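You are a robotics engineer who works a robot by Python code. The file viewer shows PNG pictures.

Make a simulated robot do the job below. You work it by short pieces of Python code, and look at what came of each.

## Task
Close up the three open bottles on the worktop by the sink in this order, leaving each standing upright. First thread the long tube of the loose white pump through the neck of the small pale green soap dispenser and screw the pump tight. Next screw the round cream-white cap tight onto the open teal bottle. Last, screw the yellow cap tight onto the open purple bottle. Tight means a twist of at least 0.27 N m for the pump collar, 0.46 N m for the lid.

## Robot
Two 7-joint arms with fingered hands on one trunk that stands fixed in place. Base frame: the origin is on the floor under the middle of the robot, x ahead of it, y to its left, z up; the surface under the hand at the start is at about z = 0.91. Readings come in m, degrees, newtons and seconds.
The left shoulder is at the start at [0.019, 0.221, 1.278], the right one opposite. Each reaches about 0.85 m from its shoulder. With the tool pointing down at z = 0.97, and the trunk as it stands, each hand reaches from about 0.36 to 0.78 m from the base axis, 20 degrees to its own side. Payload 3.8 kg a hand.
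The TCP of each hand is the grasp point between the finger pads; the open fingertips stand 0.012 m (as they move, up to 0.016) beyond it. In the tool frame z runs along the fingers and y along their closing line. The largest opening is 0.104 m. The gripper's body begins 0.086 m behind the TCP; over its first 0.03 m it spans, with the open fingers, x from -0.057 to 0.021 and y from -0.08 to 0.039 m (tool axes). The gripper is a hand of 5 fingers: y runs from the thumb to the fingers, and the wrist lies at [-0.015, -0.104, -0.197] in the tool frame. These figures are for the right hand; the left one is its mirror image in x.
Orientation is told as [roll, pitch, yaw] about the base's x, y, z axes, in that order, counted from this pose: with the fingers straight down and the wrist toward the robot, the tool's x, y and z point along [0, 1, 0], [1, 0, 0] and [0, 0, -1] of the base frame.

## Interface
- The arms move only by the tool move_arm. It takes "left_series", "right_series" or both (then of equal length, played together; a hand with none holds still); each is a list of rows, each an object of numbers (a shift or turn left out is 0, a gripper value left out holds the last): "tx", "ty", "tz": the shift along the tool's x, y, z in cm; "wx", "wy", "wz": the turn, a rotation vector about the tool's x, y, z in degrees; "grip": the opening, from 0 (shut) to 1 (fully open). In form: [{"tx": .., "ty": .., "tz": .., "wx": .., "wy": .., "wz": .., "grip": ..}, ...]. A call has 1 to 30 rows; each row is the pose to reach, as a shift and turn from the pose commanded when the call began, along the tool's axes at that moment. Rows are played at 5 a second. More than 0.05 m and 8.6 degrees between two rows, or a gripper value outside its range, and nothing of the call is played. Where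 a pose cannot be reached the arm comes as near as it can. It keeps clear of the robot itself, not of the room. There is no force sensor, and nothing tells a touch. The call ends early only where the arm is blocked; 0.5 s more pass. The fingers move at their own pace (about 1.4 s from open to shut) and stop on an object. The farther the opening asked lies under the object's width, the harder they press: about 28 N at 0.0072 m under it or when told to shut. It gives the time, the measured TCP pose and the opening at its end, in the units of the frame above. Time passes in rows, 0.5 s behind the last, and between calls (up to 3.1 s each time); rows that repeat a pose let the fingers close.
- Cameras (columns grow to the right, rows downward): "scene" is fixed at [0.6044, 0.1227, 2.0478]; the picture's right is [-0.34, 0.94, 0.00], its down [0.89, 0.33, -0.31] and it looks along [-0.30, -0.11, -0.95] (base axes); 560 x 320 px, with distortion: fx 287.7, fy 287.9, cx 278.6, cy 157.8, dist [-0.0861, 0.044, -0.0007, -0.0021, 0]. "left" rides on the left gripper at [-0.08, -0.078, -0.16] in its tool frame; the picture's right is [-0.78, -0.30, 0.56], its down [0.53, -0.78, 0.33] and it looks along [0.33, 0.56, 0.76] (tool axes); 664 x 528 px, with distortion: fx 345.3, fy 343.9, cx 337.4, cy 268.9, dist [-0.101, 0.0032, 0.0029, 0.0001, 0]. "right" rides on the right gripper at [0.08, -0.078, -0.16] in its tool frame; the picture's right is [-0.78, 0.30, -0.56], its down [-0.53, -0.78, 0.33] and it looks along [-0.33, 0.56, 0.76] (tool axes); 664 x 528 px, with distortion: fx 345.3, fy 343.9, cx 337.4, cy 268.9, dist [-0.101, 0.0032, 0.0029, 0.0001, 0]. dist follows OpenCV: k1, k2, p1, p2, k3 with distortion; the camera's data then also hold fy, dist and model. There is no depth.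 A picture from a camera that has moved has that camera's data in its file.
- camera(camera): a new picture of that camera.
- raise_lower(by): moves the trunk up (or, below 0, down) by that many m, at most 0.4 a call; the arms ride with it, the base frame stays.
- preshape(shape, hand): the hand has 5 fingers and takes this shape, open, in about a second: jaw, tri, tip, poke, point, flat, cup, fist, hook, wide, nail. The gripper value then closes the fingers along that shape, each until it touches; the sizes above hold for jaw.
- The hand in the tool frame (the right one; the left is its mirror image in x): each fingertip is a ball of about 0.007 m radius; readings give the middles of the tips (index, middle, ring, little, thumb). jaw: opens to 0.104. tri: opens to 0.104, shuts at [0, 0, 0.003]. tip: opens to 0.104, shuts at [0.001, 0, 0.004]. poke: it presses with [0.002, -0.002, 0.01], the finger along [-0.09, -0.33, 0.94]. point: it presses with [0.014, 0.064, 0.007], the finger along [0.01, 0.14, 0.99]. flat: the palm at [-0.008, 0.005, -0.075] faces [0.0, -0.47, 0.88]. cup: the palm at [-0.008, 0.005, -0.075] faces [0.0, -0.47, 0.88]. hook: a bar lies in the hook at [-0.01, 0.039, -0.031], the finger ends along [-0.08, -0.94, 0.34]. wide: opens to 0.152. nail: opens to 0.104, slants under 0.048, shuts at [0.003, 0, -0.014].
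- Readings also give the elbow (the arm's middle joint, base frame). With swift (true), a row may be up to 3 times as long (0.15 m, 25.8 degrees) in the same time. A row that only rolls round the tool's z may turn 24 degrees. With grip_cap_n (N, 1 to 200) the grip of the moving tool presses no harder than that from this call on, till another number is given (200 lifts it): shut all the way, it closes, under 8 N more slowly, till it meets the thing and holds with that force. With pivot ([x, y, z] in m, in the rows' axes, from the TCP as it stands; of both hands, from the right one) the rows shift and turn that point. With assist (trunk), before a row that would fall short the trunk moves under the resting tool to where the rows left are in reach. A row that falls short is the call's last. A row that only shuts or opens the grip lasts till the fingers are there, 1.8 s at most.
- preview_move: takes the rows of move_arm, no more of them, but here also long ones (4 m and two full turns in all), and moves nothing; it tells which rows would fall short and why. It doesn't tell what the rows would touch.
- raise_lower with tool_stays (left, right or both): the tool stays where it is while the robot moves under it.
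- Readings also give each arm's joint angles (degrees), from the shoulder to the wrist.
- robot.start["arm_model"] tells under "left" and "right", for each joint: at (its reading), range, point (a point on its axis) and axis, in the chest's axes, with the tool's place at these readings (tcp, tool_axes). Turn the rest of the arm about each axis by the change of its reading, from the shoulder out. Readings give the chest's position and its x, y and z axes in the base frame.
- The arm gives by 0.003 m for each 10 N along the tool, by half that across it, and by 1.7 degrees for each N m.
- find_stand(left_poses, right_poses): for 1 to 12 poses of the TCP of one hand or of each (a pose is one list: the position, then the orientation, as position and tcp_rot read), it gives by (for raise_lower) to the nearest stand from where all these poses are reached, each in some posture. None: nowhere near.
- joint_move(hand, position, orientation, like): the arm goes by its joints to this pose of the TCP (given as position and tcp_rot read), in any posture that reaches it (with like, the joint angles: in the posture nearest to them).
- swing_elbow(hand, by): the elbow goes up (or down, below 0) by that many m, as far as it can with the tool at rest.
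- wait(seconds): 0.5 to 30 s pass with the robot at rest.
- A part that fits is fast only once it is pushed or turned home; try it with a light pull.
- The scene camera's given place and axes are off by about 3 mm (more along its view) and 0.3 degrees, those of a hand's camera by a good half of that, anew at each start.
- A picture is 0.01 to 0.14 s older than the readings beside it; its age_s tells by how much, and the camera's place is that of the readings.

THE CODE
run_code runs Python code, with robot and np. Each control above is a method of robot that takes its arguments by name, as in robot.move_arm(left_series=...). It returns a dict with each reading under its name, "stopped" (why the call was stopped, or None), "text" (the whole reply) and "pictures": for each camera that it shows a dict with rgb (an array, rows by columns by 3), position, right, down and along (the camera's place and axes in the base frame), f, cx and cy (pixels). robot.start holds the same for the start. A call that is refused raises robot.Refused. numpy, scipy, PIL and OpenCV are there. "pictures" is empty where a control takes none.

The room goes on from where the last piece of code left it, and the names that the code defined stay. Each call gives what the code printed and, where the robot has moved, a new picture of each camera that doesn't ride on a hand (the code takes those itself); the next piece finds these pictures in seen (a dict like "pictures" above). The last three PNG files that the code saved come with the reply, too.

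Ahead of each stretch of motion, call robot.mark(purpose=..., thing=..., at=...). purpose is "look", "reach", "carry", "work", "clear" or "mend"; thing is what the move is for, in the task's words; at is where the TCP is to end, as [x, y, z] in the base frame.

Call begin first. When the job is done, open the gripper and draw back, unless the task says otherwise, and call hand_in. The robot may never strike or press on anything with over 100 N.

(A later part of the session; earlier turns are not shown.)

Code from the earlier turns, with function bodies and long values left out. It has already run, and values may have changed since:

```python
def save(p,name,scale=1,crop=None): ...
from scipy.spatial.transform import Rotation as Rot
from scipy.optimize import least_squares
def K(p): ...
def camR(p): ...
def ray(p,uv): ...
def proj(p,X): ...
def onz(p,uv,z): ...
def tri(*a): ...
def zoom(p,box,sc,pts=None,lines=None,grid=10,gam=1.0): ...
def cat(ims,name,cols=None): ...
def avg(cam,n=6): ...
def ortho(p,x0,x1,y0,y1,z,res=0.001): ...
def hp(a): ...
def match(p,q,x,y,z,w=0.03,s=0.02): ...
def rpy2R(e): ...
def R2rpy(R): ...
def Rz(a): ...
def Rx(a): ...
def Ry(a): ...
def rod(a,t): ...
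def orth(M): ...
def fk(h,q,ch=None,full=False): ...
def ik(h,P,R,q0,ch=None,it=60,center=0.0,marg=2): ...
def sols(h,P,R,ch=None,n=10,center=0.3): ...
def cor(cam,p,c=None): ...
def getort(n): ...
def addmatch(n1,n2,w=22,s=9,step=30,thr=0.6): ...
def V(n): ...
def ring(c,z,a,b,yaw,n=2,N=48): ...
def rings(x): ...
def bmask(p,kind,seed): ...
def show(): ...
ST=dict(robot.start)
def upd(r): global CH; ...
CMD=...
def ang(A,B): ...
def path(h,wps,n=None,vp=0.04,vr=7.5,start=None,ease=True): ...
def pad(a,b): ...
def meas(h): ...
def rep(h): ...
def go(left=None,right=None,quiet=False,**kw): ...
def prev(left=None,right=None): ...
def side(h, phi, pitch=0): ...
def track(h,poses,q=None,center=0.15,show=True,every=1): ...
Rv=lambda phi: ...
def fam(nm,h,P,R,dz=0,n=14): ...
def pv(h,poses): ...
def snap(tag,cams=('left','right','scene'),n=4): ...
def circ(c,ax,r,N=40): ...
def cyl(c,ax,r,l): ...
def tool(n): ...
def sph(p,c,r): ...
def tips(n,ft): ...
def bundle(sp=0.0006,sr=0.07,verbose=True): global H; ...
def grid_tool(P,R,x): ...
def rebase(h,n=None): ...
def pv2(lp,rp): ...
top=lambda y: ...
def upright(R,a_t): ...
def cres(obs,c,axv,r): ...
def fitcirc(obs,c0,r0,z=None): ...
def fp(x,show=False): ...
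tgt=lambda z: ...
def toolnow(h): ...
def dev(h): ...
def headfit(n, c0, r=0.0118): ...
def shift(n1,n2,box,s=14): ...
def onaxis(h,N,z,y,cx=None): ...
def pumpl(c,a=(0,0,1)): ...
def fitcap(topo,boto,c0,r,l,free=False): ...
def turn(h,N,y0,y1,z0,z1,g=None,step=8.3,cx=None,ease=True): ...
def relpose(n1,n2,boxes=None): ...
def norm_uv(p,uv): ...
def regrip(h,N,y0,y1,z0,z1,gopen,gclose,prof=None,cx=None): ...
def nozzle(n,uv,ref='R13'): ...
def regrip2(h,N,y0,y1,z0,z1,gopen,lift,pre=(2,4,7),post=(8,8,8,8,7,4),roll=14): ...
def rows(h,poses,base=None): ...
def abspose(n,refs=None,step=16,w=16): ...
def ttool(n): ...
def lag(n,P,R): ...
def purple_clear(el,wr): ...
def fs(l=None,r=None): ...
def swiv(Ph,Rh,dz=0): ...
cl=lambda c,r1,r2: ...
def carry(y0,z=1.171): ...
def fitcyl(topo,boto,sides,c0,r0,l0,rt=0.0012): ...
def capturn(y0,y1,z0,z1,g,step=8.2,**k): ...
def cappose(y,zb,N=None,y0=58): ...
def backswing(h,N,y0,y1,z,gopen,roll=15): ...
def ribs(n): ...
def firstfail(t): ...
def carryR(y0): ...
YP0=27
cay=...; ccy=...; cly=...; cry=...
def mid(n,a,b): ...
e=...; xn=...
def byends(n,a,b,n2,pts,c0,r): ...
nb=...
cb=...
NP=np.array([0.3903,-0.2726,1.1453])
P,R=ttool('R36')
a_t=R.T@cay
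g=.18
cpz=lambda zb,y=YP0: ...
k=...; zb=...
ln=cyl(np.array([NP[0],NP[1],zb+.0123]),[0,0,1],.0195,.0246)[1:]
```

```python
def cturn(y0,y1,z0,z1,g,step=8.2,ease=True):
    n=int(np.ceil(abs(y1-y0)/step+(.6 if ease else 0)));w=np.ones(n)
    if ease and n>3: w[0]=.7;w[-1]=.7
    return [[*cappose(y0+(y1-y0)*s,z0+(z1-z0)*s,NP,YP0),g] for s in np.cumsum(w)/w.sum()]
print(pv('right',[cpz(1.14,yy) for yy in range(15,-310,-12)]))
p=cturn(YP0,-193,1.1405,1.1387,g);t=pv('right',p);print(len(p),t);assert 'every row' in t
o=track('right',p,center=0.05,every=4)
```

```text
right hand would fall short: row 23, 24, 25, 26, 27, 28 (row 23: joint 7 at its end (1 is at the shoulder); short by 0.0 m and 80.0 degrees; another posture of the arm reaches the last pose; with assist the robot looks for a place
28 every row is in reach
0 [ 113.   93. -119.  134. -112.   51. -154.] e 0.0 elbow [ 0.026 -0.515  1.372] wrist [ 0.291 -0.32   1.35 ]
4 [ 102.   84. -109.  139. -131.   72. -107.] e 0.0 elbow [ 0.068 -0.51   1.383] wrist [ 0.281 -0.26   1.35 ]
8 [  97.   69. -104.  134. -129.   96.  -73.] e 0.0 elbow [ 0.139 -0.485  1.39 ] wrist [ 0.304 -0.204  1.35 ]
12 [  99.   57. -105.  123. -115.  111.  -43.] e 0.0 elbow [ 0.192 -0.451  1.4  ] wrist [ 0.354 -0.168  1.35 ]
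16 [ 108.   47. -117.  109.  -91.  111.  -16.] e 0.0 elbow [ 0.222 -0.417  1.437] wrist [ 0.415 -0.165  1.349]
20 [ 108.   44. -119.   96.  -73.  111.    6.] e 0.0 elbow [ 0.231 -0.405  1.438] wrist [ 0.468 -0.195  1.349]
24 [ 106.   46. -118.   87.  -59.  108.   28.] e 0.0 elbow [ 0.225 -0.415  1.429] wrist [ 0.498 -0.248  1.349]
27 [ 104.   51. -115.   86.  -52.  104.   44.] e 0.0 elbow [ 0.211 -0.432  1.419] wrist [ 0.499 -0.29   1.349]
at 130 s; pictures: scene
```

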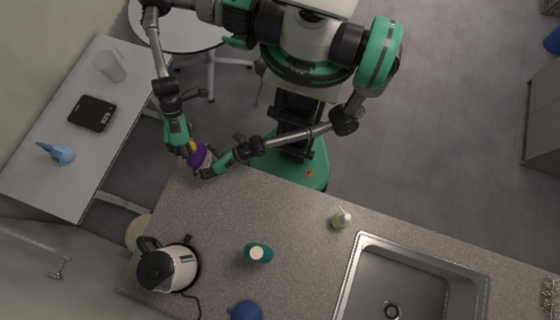

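```python
robot.mark(purpose='work',thing='yellow cap',at=list(map(float,p[-1][0])))
r=go(right=p);print(r['right_fingertips'],[r[x] for x in r if 'allow' in x]);rep('left')
snap('38',('left','right'),n=3);lag('R38',*CMD['right'][:2]);print(relpose('L37_3','L38'))
cat([zoom(V('R38'),(200,250,400,450),4.5,gam=.8),zoom(V('L38'),(440,80,620,260),5,gam=.8)],'a.png')
y=-193
print(pv('right',[cpz(1.138,yy) for yy in range(-203,-360,-10)]))
```

```text
t 136.2 chest [-0.0293, -0.0011, 1.383]
right pos [ 0.3894 -0.2781  1.1554] rot [-0.6, -1.4, 167.0] err mm [-0.9 -2.3  1.6] err deg(base) [-0.6   0.09 -0.14] open 0.0268 
   q [105.2, 50.9, -116.8, 85.8, -52.2, 103.7, 44.1] elbow [0.2121, -0.4276, 1.4208]
[[0.0051, 0.0222, 0.0041], [-0.0101, 0.0232, 0.0037], [-0.0279, 0.0166, 0.0006], [-0.0431, 0.0174, -0.0117], [0.0008, -0.0236, 0.0031]] [[120.0, -220.0]]
left pos [ 0.3931 -0.2707  1.031 ] rot [-72.1, -0.1, -0.3] err mm [ 1.5 -1.5 -2. ] err deg(base) [-0.1 -0.1 -0.3] open 0.0909 
   q [13.2, -2.0, -54.8, 81.4, 0.1, -14.9, 88.8] elbow [0.0943, 0.1887, 1.1042]
R38 dev mm [-0.49 -0.33  0.84] deg [-0.58  0.2  -0.22]
('shift mm', array([ 0.11,  0.07, -0.03]), 'turn deg', array([-0.079,  0.087, -0.057]), 600, 0.065)
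right hand would fall short: row 13 (row 13: joint 3, 7 at its end (1 is at the shoulder); short by 0.002 m and 3.0 degrees; another posture of the arm reaches the last pose; with assist the robot looks for a place from which the
at 136 s; pictures: scene, a.png
```

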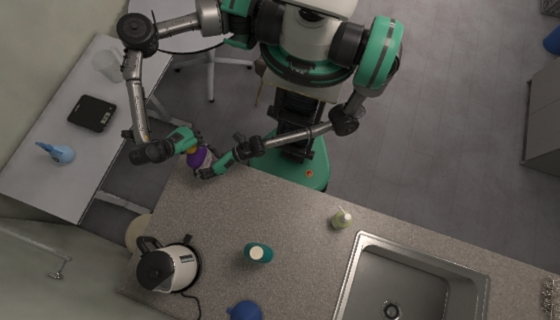

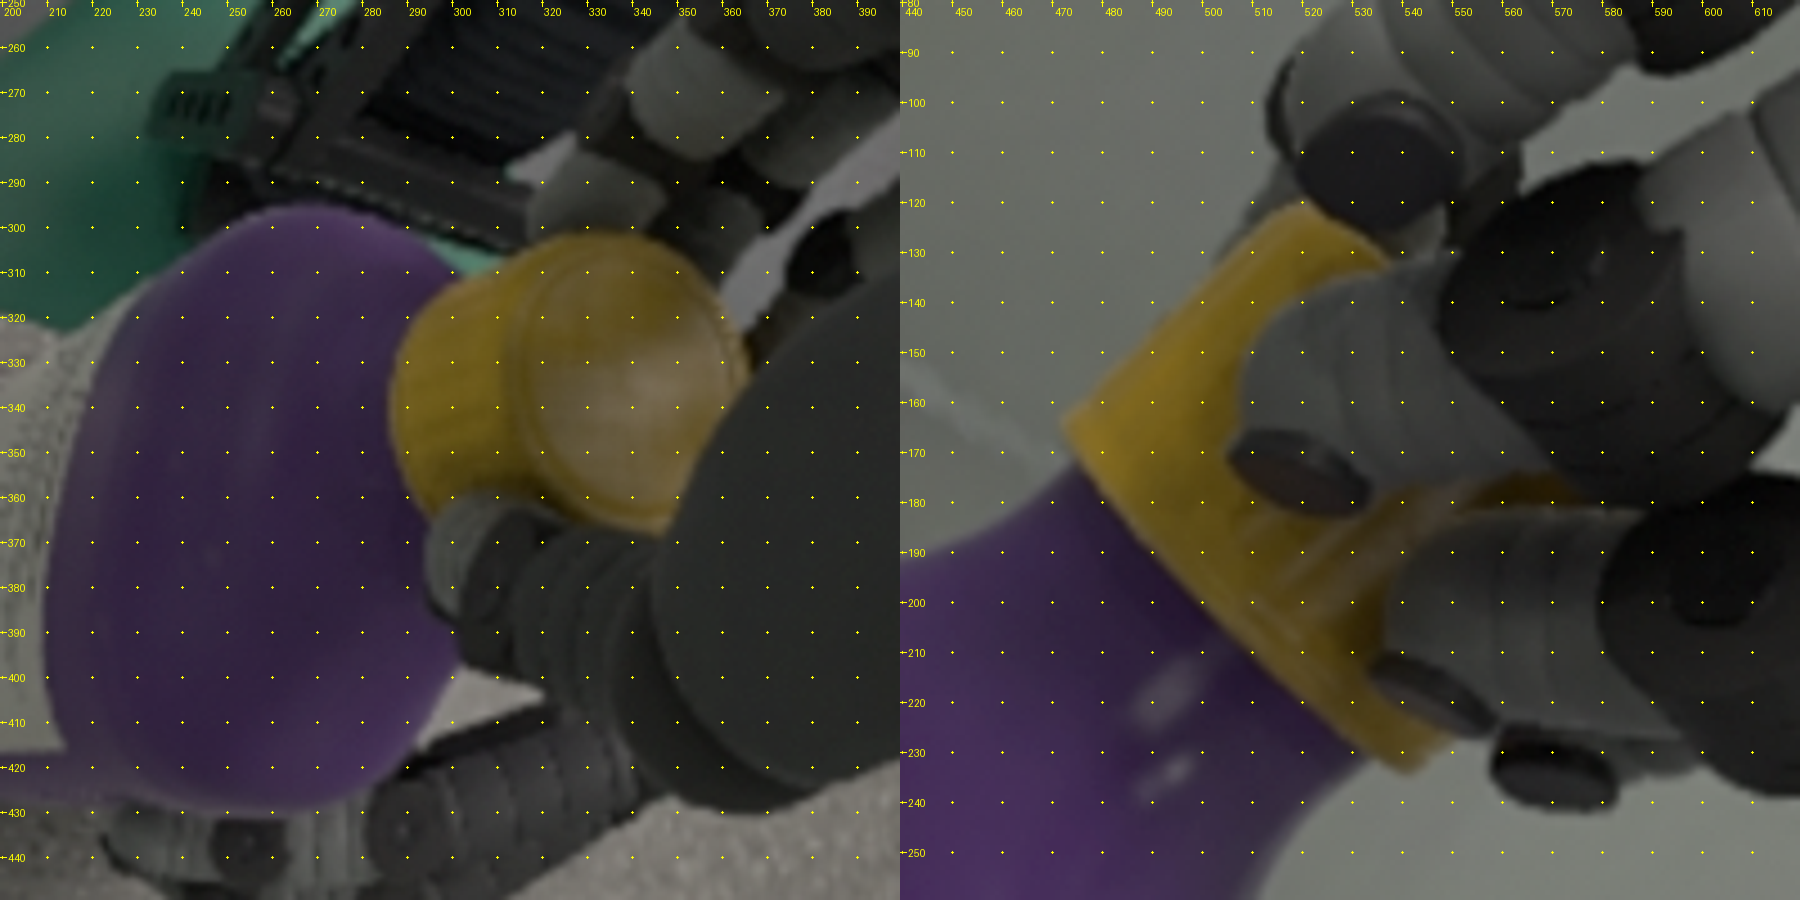

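```python
zb=1.1387;k=0;tw=0
while y>-308:
    dy=min(32 if tw<.2 else (16 if tw<.8 else 10),y+310)
    dz=dy/360*.003
    r=go(right=cturn(y,y-dy,zb,zb-dz,.08,step=8 if tw<.2 else 6,ease=False),quiet=True);y-=dy;zb-=dz;k+=1
    snap(f'39_{k}',('left','right'),n=3);rp_=relpose('L38',f'L39_{k}');tw=-rp_[3][2]
    print(y,np.round(np.degrees(Rot.from_matrix(meas('right')[1]@CMD['right'][1].T).as_rotvec()),2),ST['right_opening'],rp_,r['right_fingertips'][4],r['left_fingertips'][0],r['left_fingertips'][4]);lag(f'R39_{k}',*CMD['right'][:2])
    if tw>1.12 or r['stopped']: break
rep('right')
cat([zoom(V(f'R39_{k}'),(150,200,420,470),3.3,gam=.8,grid=20),zoom(V(f'L39_{k}'),(250,60,620,470),2.3,gam=.8,grid=20)],'a.png')
```

```text
-225 [-0.17  0.25 -0.05] 0.0262 ('shift mm', array([0.05, 0.86, 0.  ]), 'turn deg', array([ 0.014, -0.077, -0.066]), 598, 0.081) [-0.0033, -0.0237, 0.0014] [-0.0061, 0.0528, 0.0042] [-0.0001, -0.0559, 0.0039]
R39_1 dev mm [-0.82 -0.03  0.67] deg [ 0.1   0.39 -0.16]
-257 [-0.07  0.09  1.14] 0.0248 ('shift mm', array([0.09, 0.36, 0.5 ]), 'turn deg', array([-0.01 ,  0.142, -0.701]), 594, 0.088) [-0.0086, -0.0234, 0.0016] [-0.0063, 0.0531, 0.0024] [0.0005, -0.0542, 0.0028]
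R39_2 dev mm [-1.89  0.57 -0.12] deg [0.1  0.18 1.03]
-273 [-0.14  0.11  1.54] 0.0243 ('shift mm', array([0.05, 0.46, 0.32]), 'turn deg', array([-0.077,  0.217, -1.211]), 594, 0.102) [-0.0086, -0.0234, 0.0016] [-0.0064, 0.0531, 0.004] [0.0005, -0.0542, 0.0028]
R39_3 dev mm [-2.22  1.55 -0.43] deg [-0.01  0.14  1.57]
right pos [ 0.3849 -0.2739  1.1536] rot [-1.1, -1.3, 88.7] err mm [-2.3 -0.7  0.4] err deg(base) [-0.14  0.11  1.54] open 0.0243 
   q [112.6, 78.9, -120.3, 107.0, -51.8, 64.9, 106.6] elbow [0.0904, -0.5019, 1.3996]
at 140 s; pictures: scene, a.png
```

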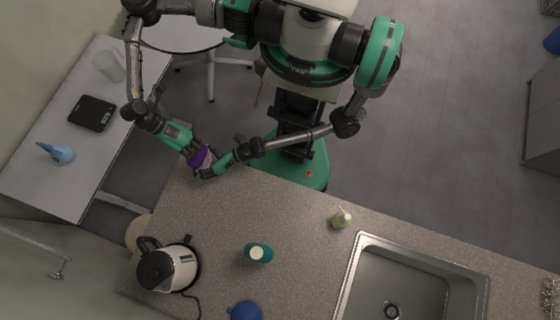

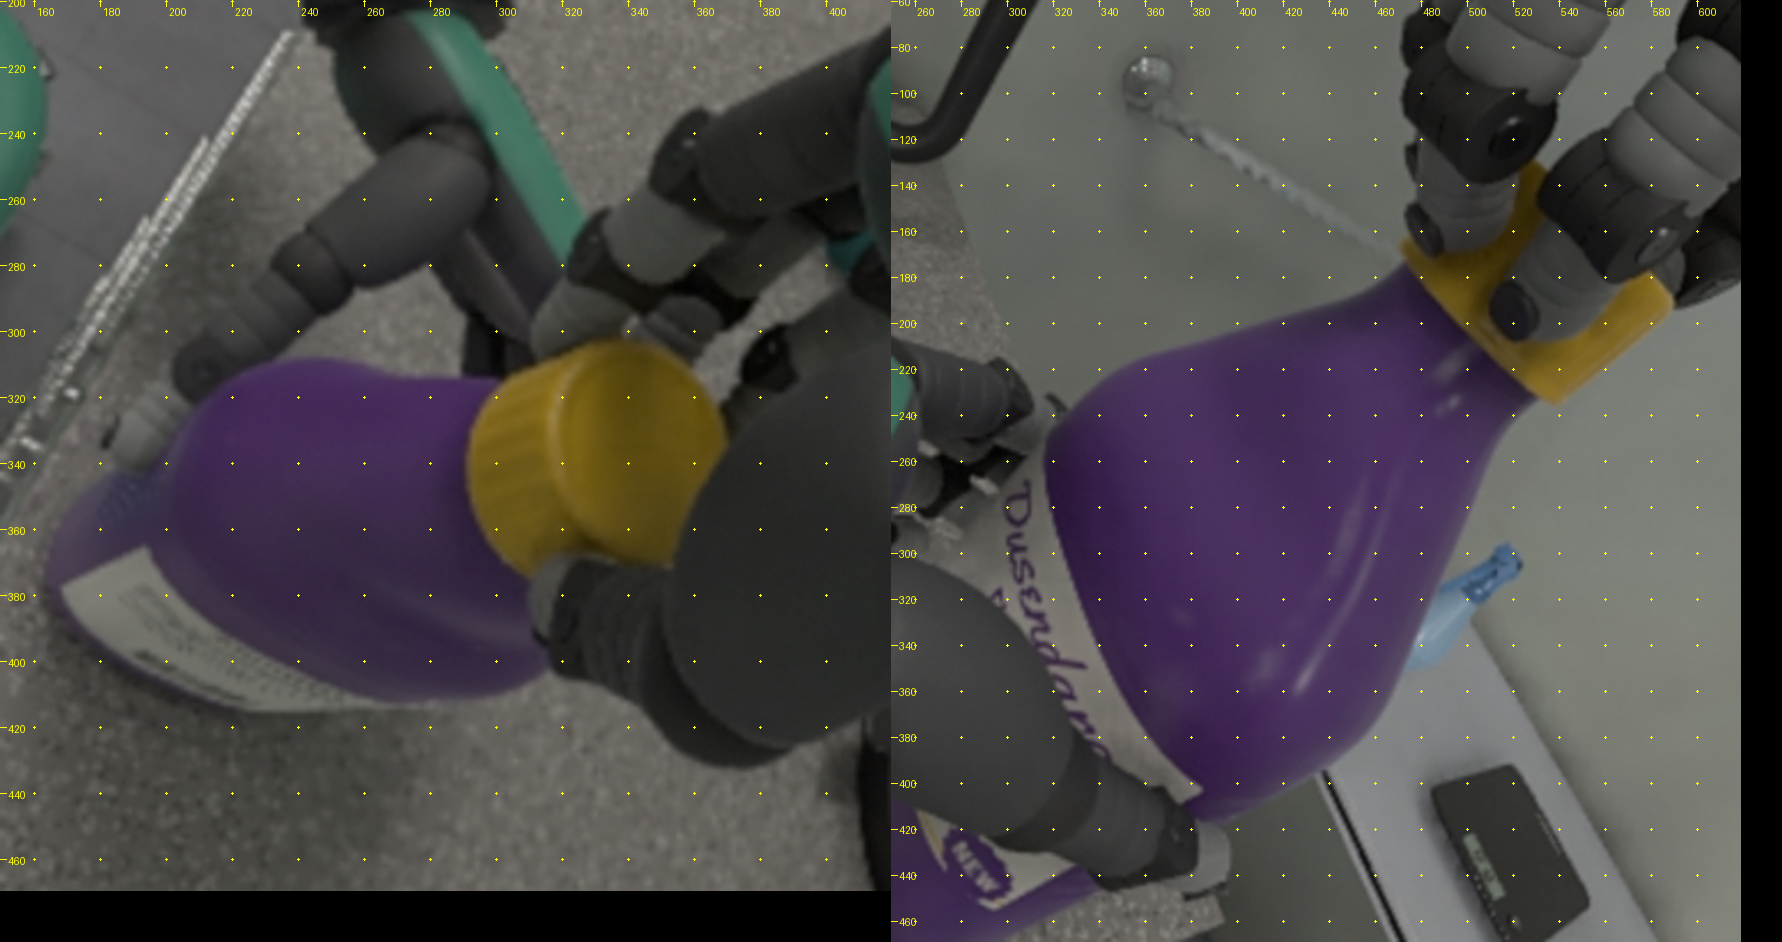

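```python
Pr,Rr,_=CMD['right'];Pl,Rl,_=CMD['left']
pr=[[Pr,Rr,.6]]*3+path('right',[(Pr+[0,0,.05],Rr,.75),(Pr+[0,-.02,.12],Rr,1)],start=[Pr,Rr,.6],vp=.022)
pl=[[Pl,Rl,.53]]*2+[[Pl,Rl,.75],[Pl,Rl,.9],[Pl,Rl,.95]]+path('left',[(Pl-.07*Rl[:,2],Rl,1),(np.array([.40,-.08,1.13]),Rl,1)],start=[Pl,Rl,.95],vp=.03)
t=pv2(pl,pr);print(t);assert 'every row' in t
robot.mark(purpose='clear',thing='purple bottle',at=list(map(float,pr[-1][0])))
r=go(left=pl,right=pr)
snap('40',n=4);lag('R40',*CMD['right'][:2]);lag('L40',*CMD['left'][:2])
save(V('L40'),'l.png',1.5);save(V('R40'),'r.png',1.5)
cat([zoom(V('S0'),(120,120,380,320),3.6,grid=0),zoom(V('S40'),(120,120,380,320),3.6,grid=0)],'a.png')
```

```text
every row is in reach
t 144.7 chest [-0.0301, 0.0011, 1.3797]
left pos [ 0.4013 -0.0804  1.1283] rot [-72.2, -0.1, 0.0] err mm [ 1.3 -0.4 -1.7] err deg(base) [-0.2 -0.1 -0. ] open 0.1515 
   q [17.8, 37.0, -51.0, 118.6, 22.9, -22.9, 93.5] elbow [0.1038, 0.3773, 1.1467]
right pos [ 0.3855 -0.2945  1.2721] rot [-1.2, -1.2, 87.3] err mm [-1.7 -1.3 -1.1] err deg(base) [-0.24  0.01  0.14] open 0.1042 
   q [125.9, 79.5, -115.4, 103.4, -47.7, 80.3, 115.0] elbow [0.0833, -0.5041, 1.4175]
R40 dev mm [-1.04  1.06 -2.42] deg [-0.03 -0.07 -0.08]
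L40 dev mm [0.46 0.44 0.21] deg [-0.14  0.05  0.13]
at 145 s; pictures: scene, l.png, r.png, a.png
```

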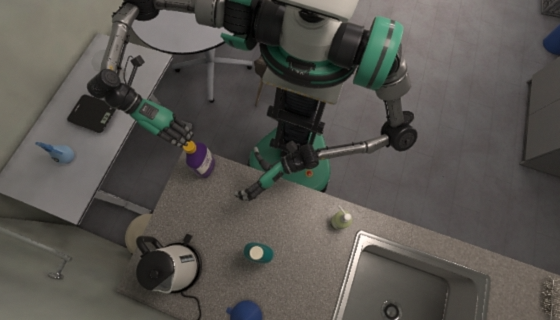

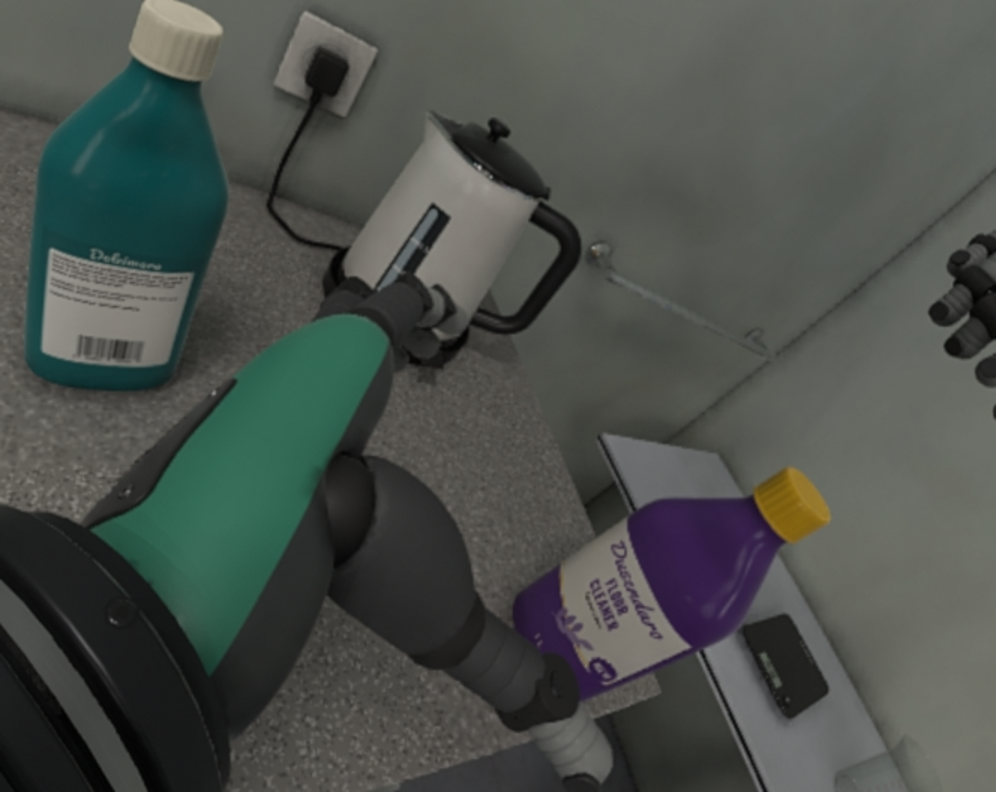

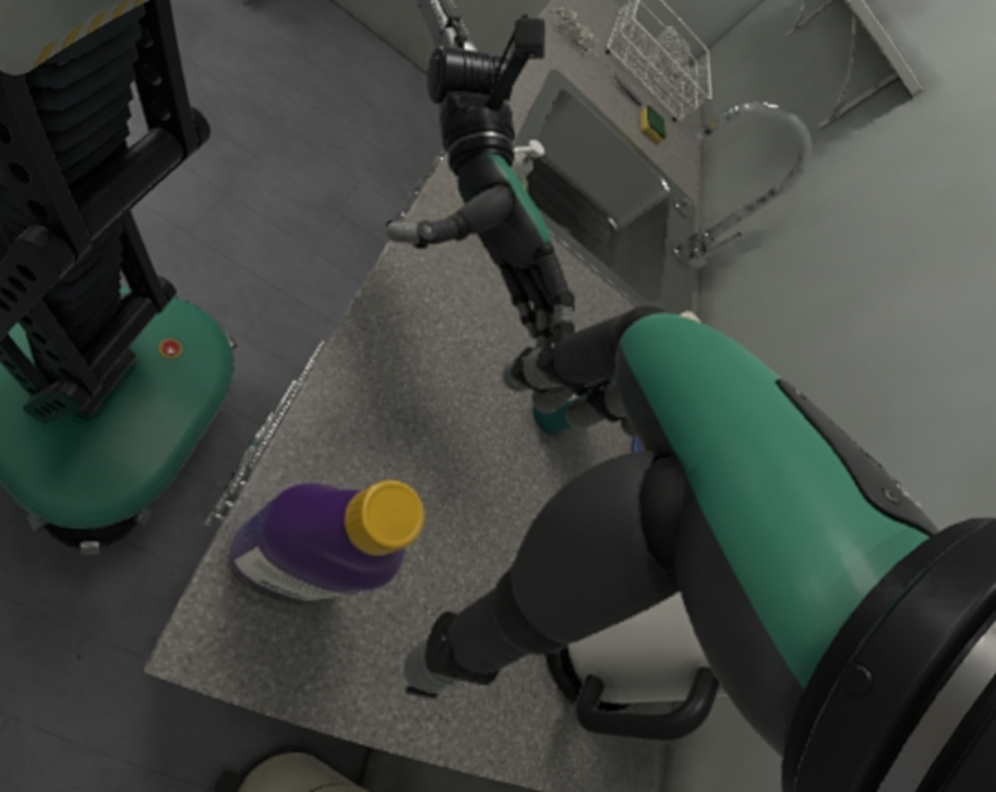

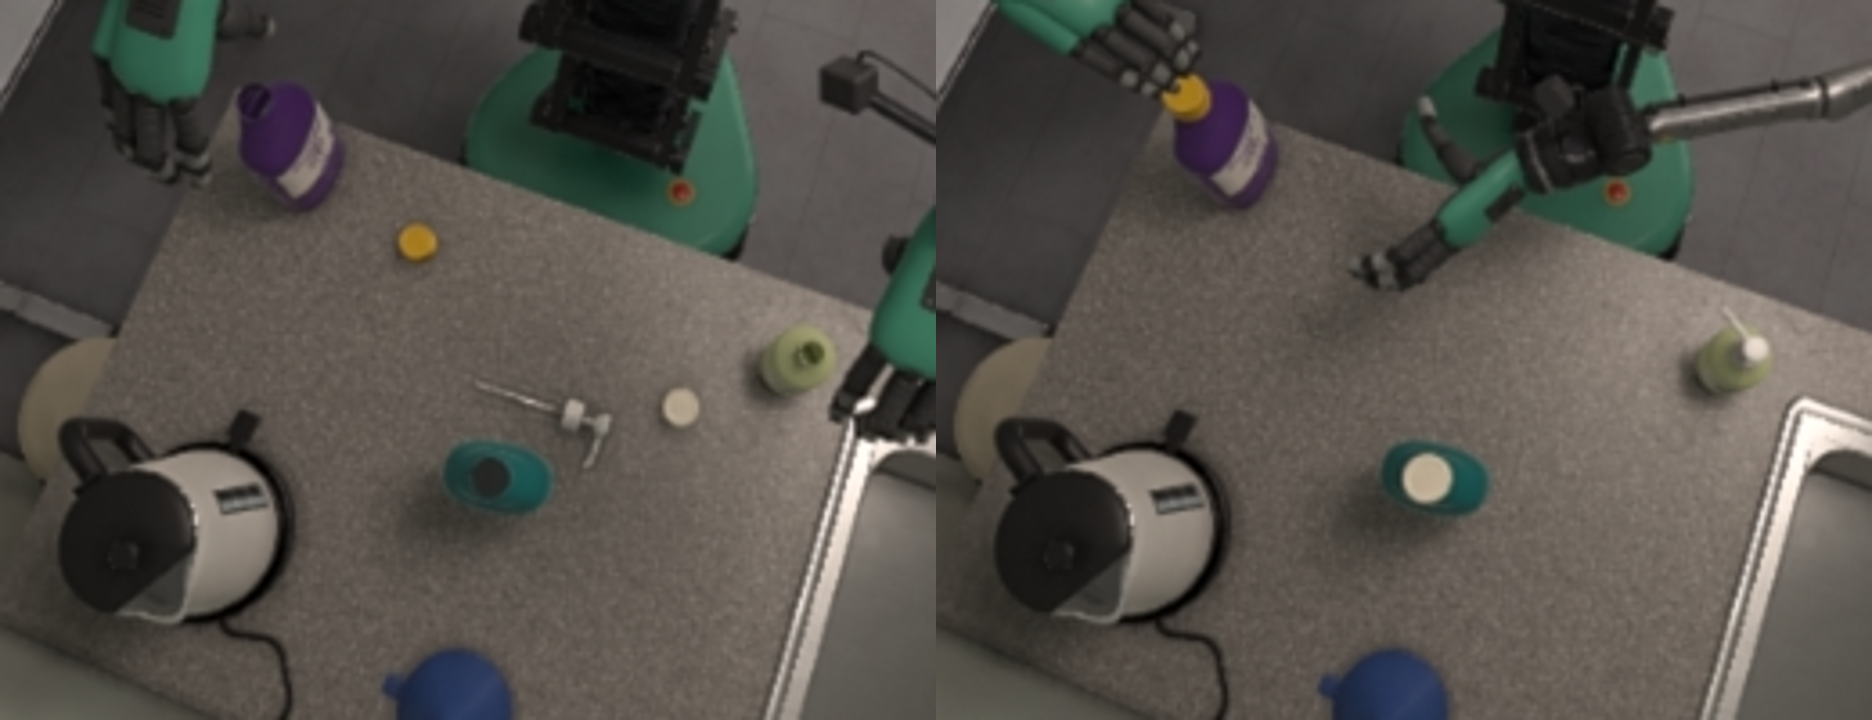

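Request:
hand_in()

```text
Handed in.
```

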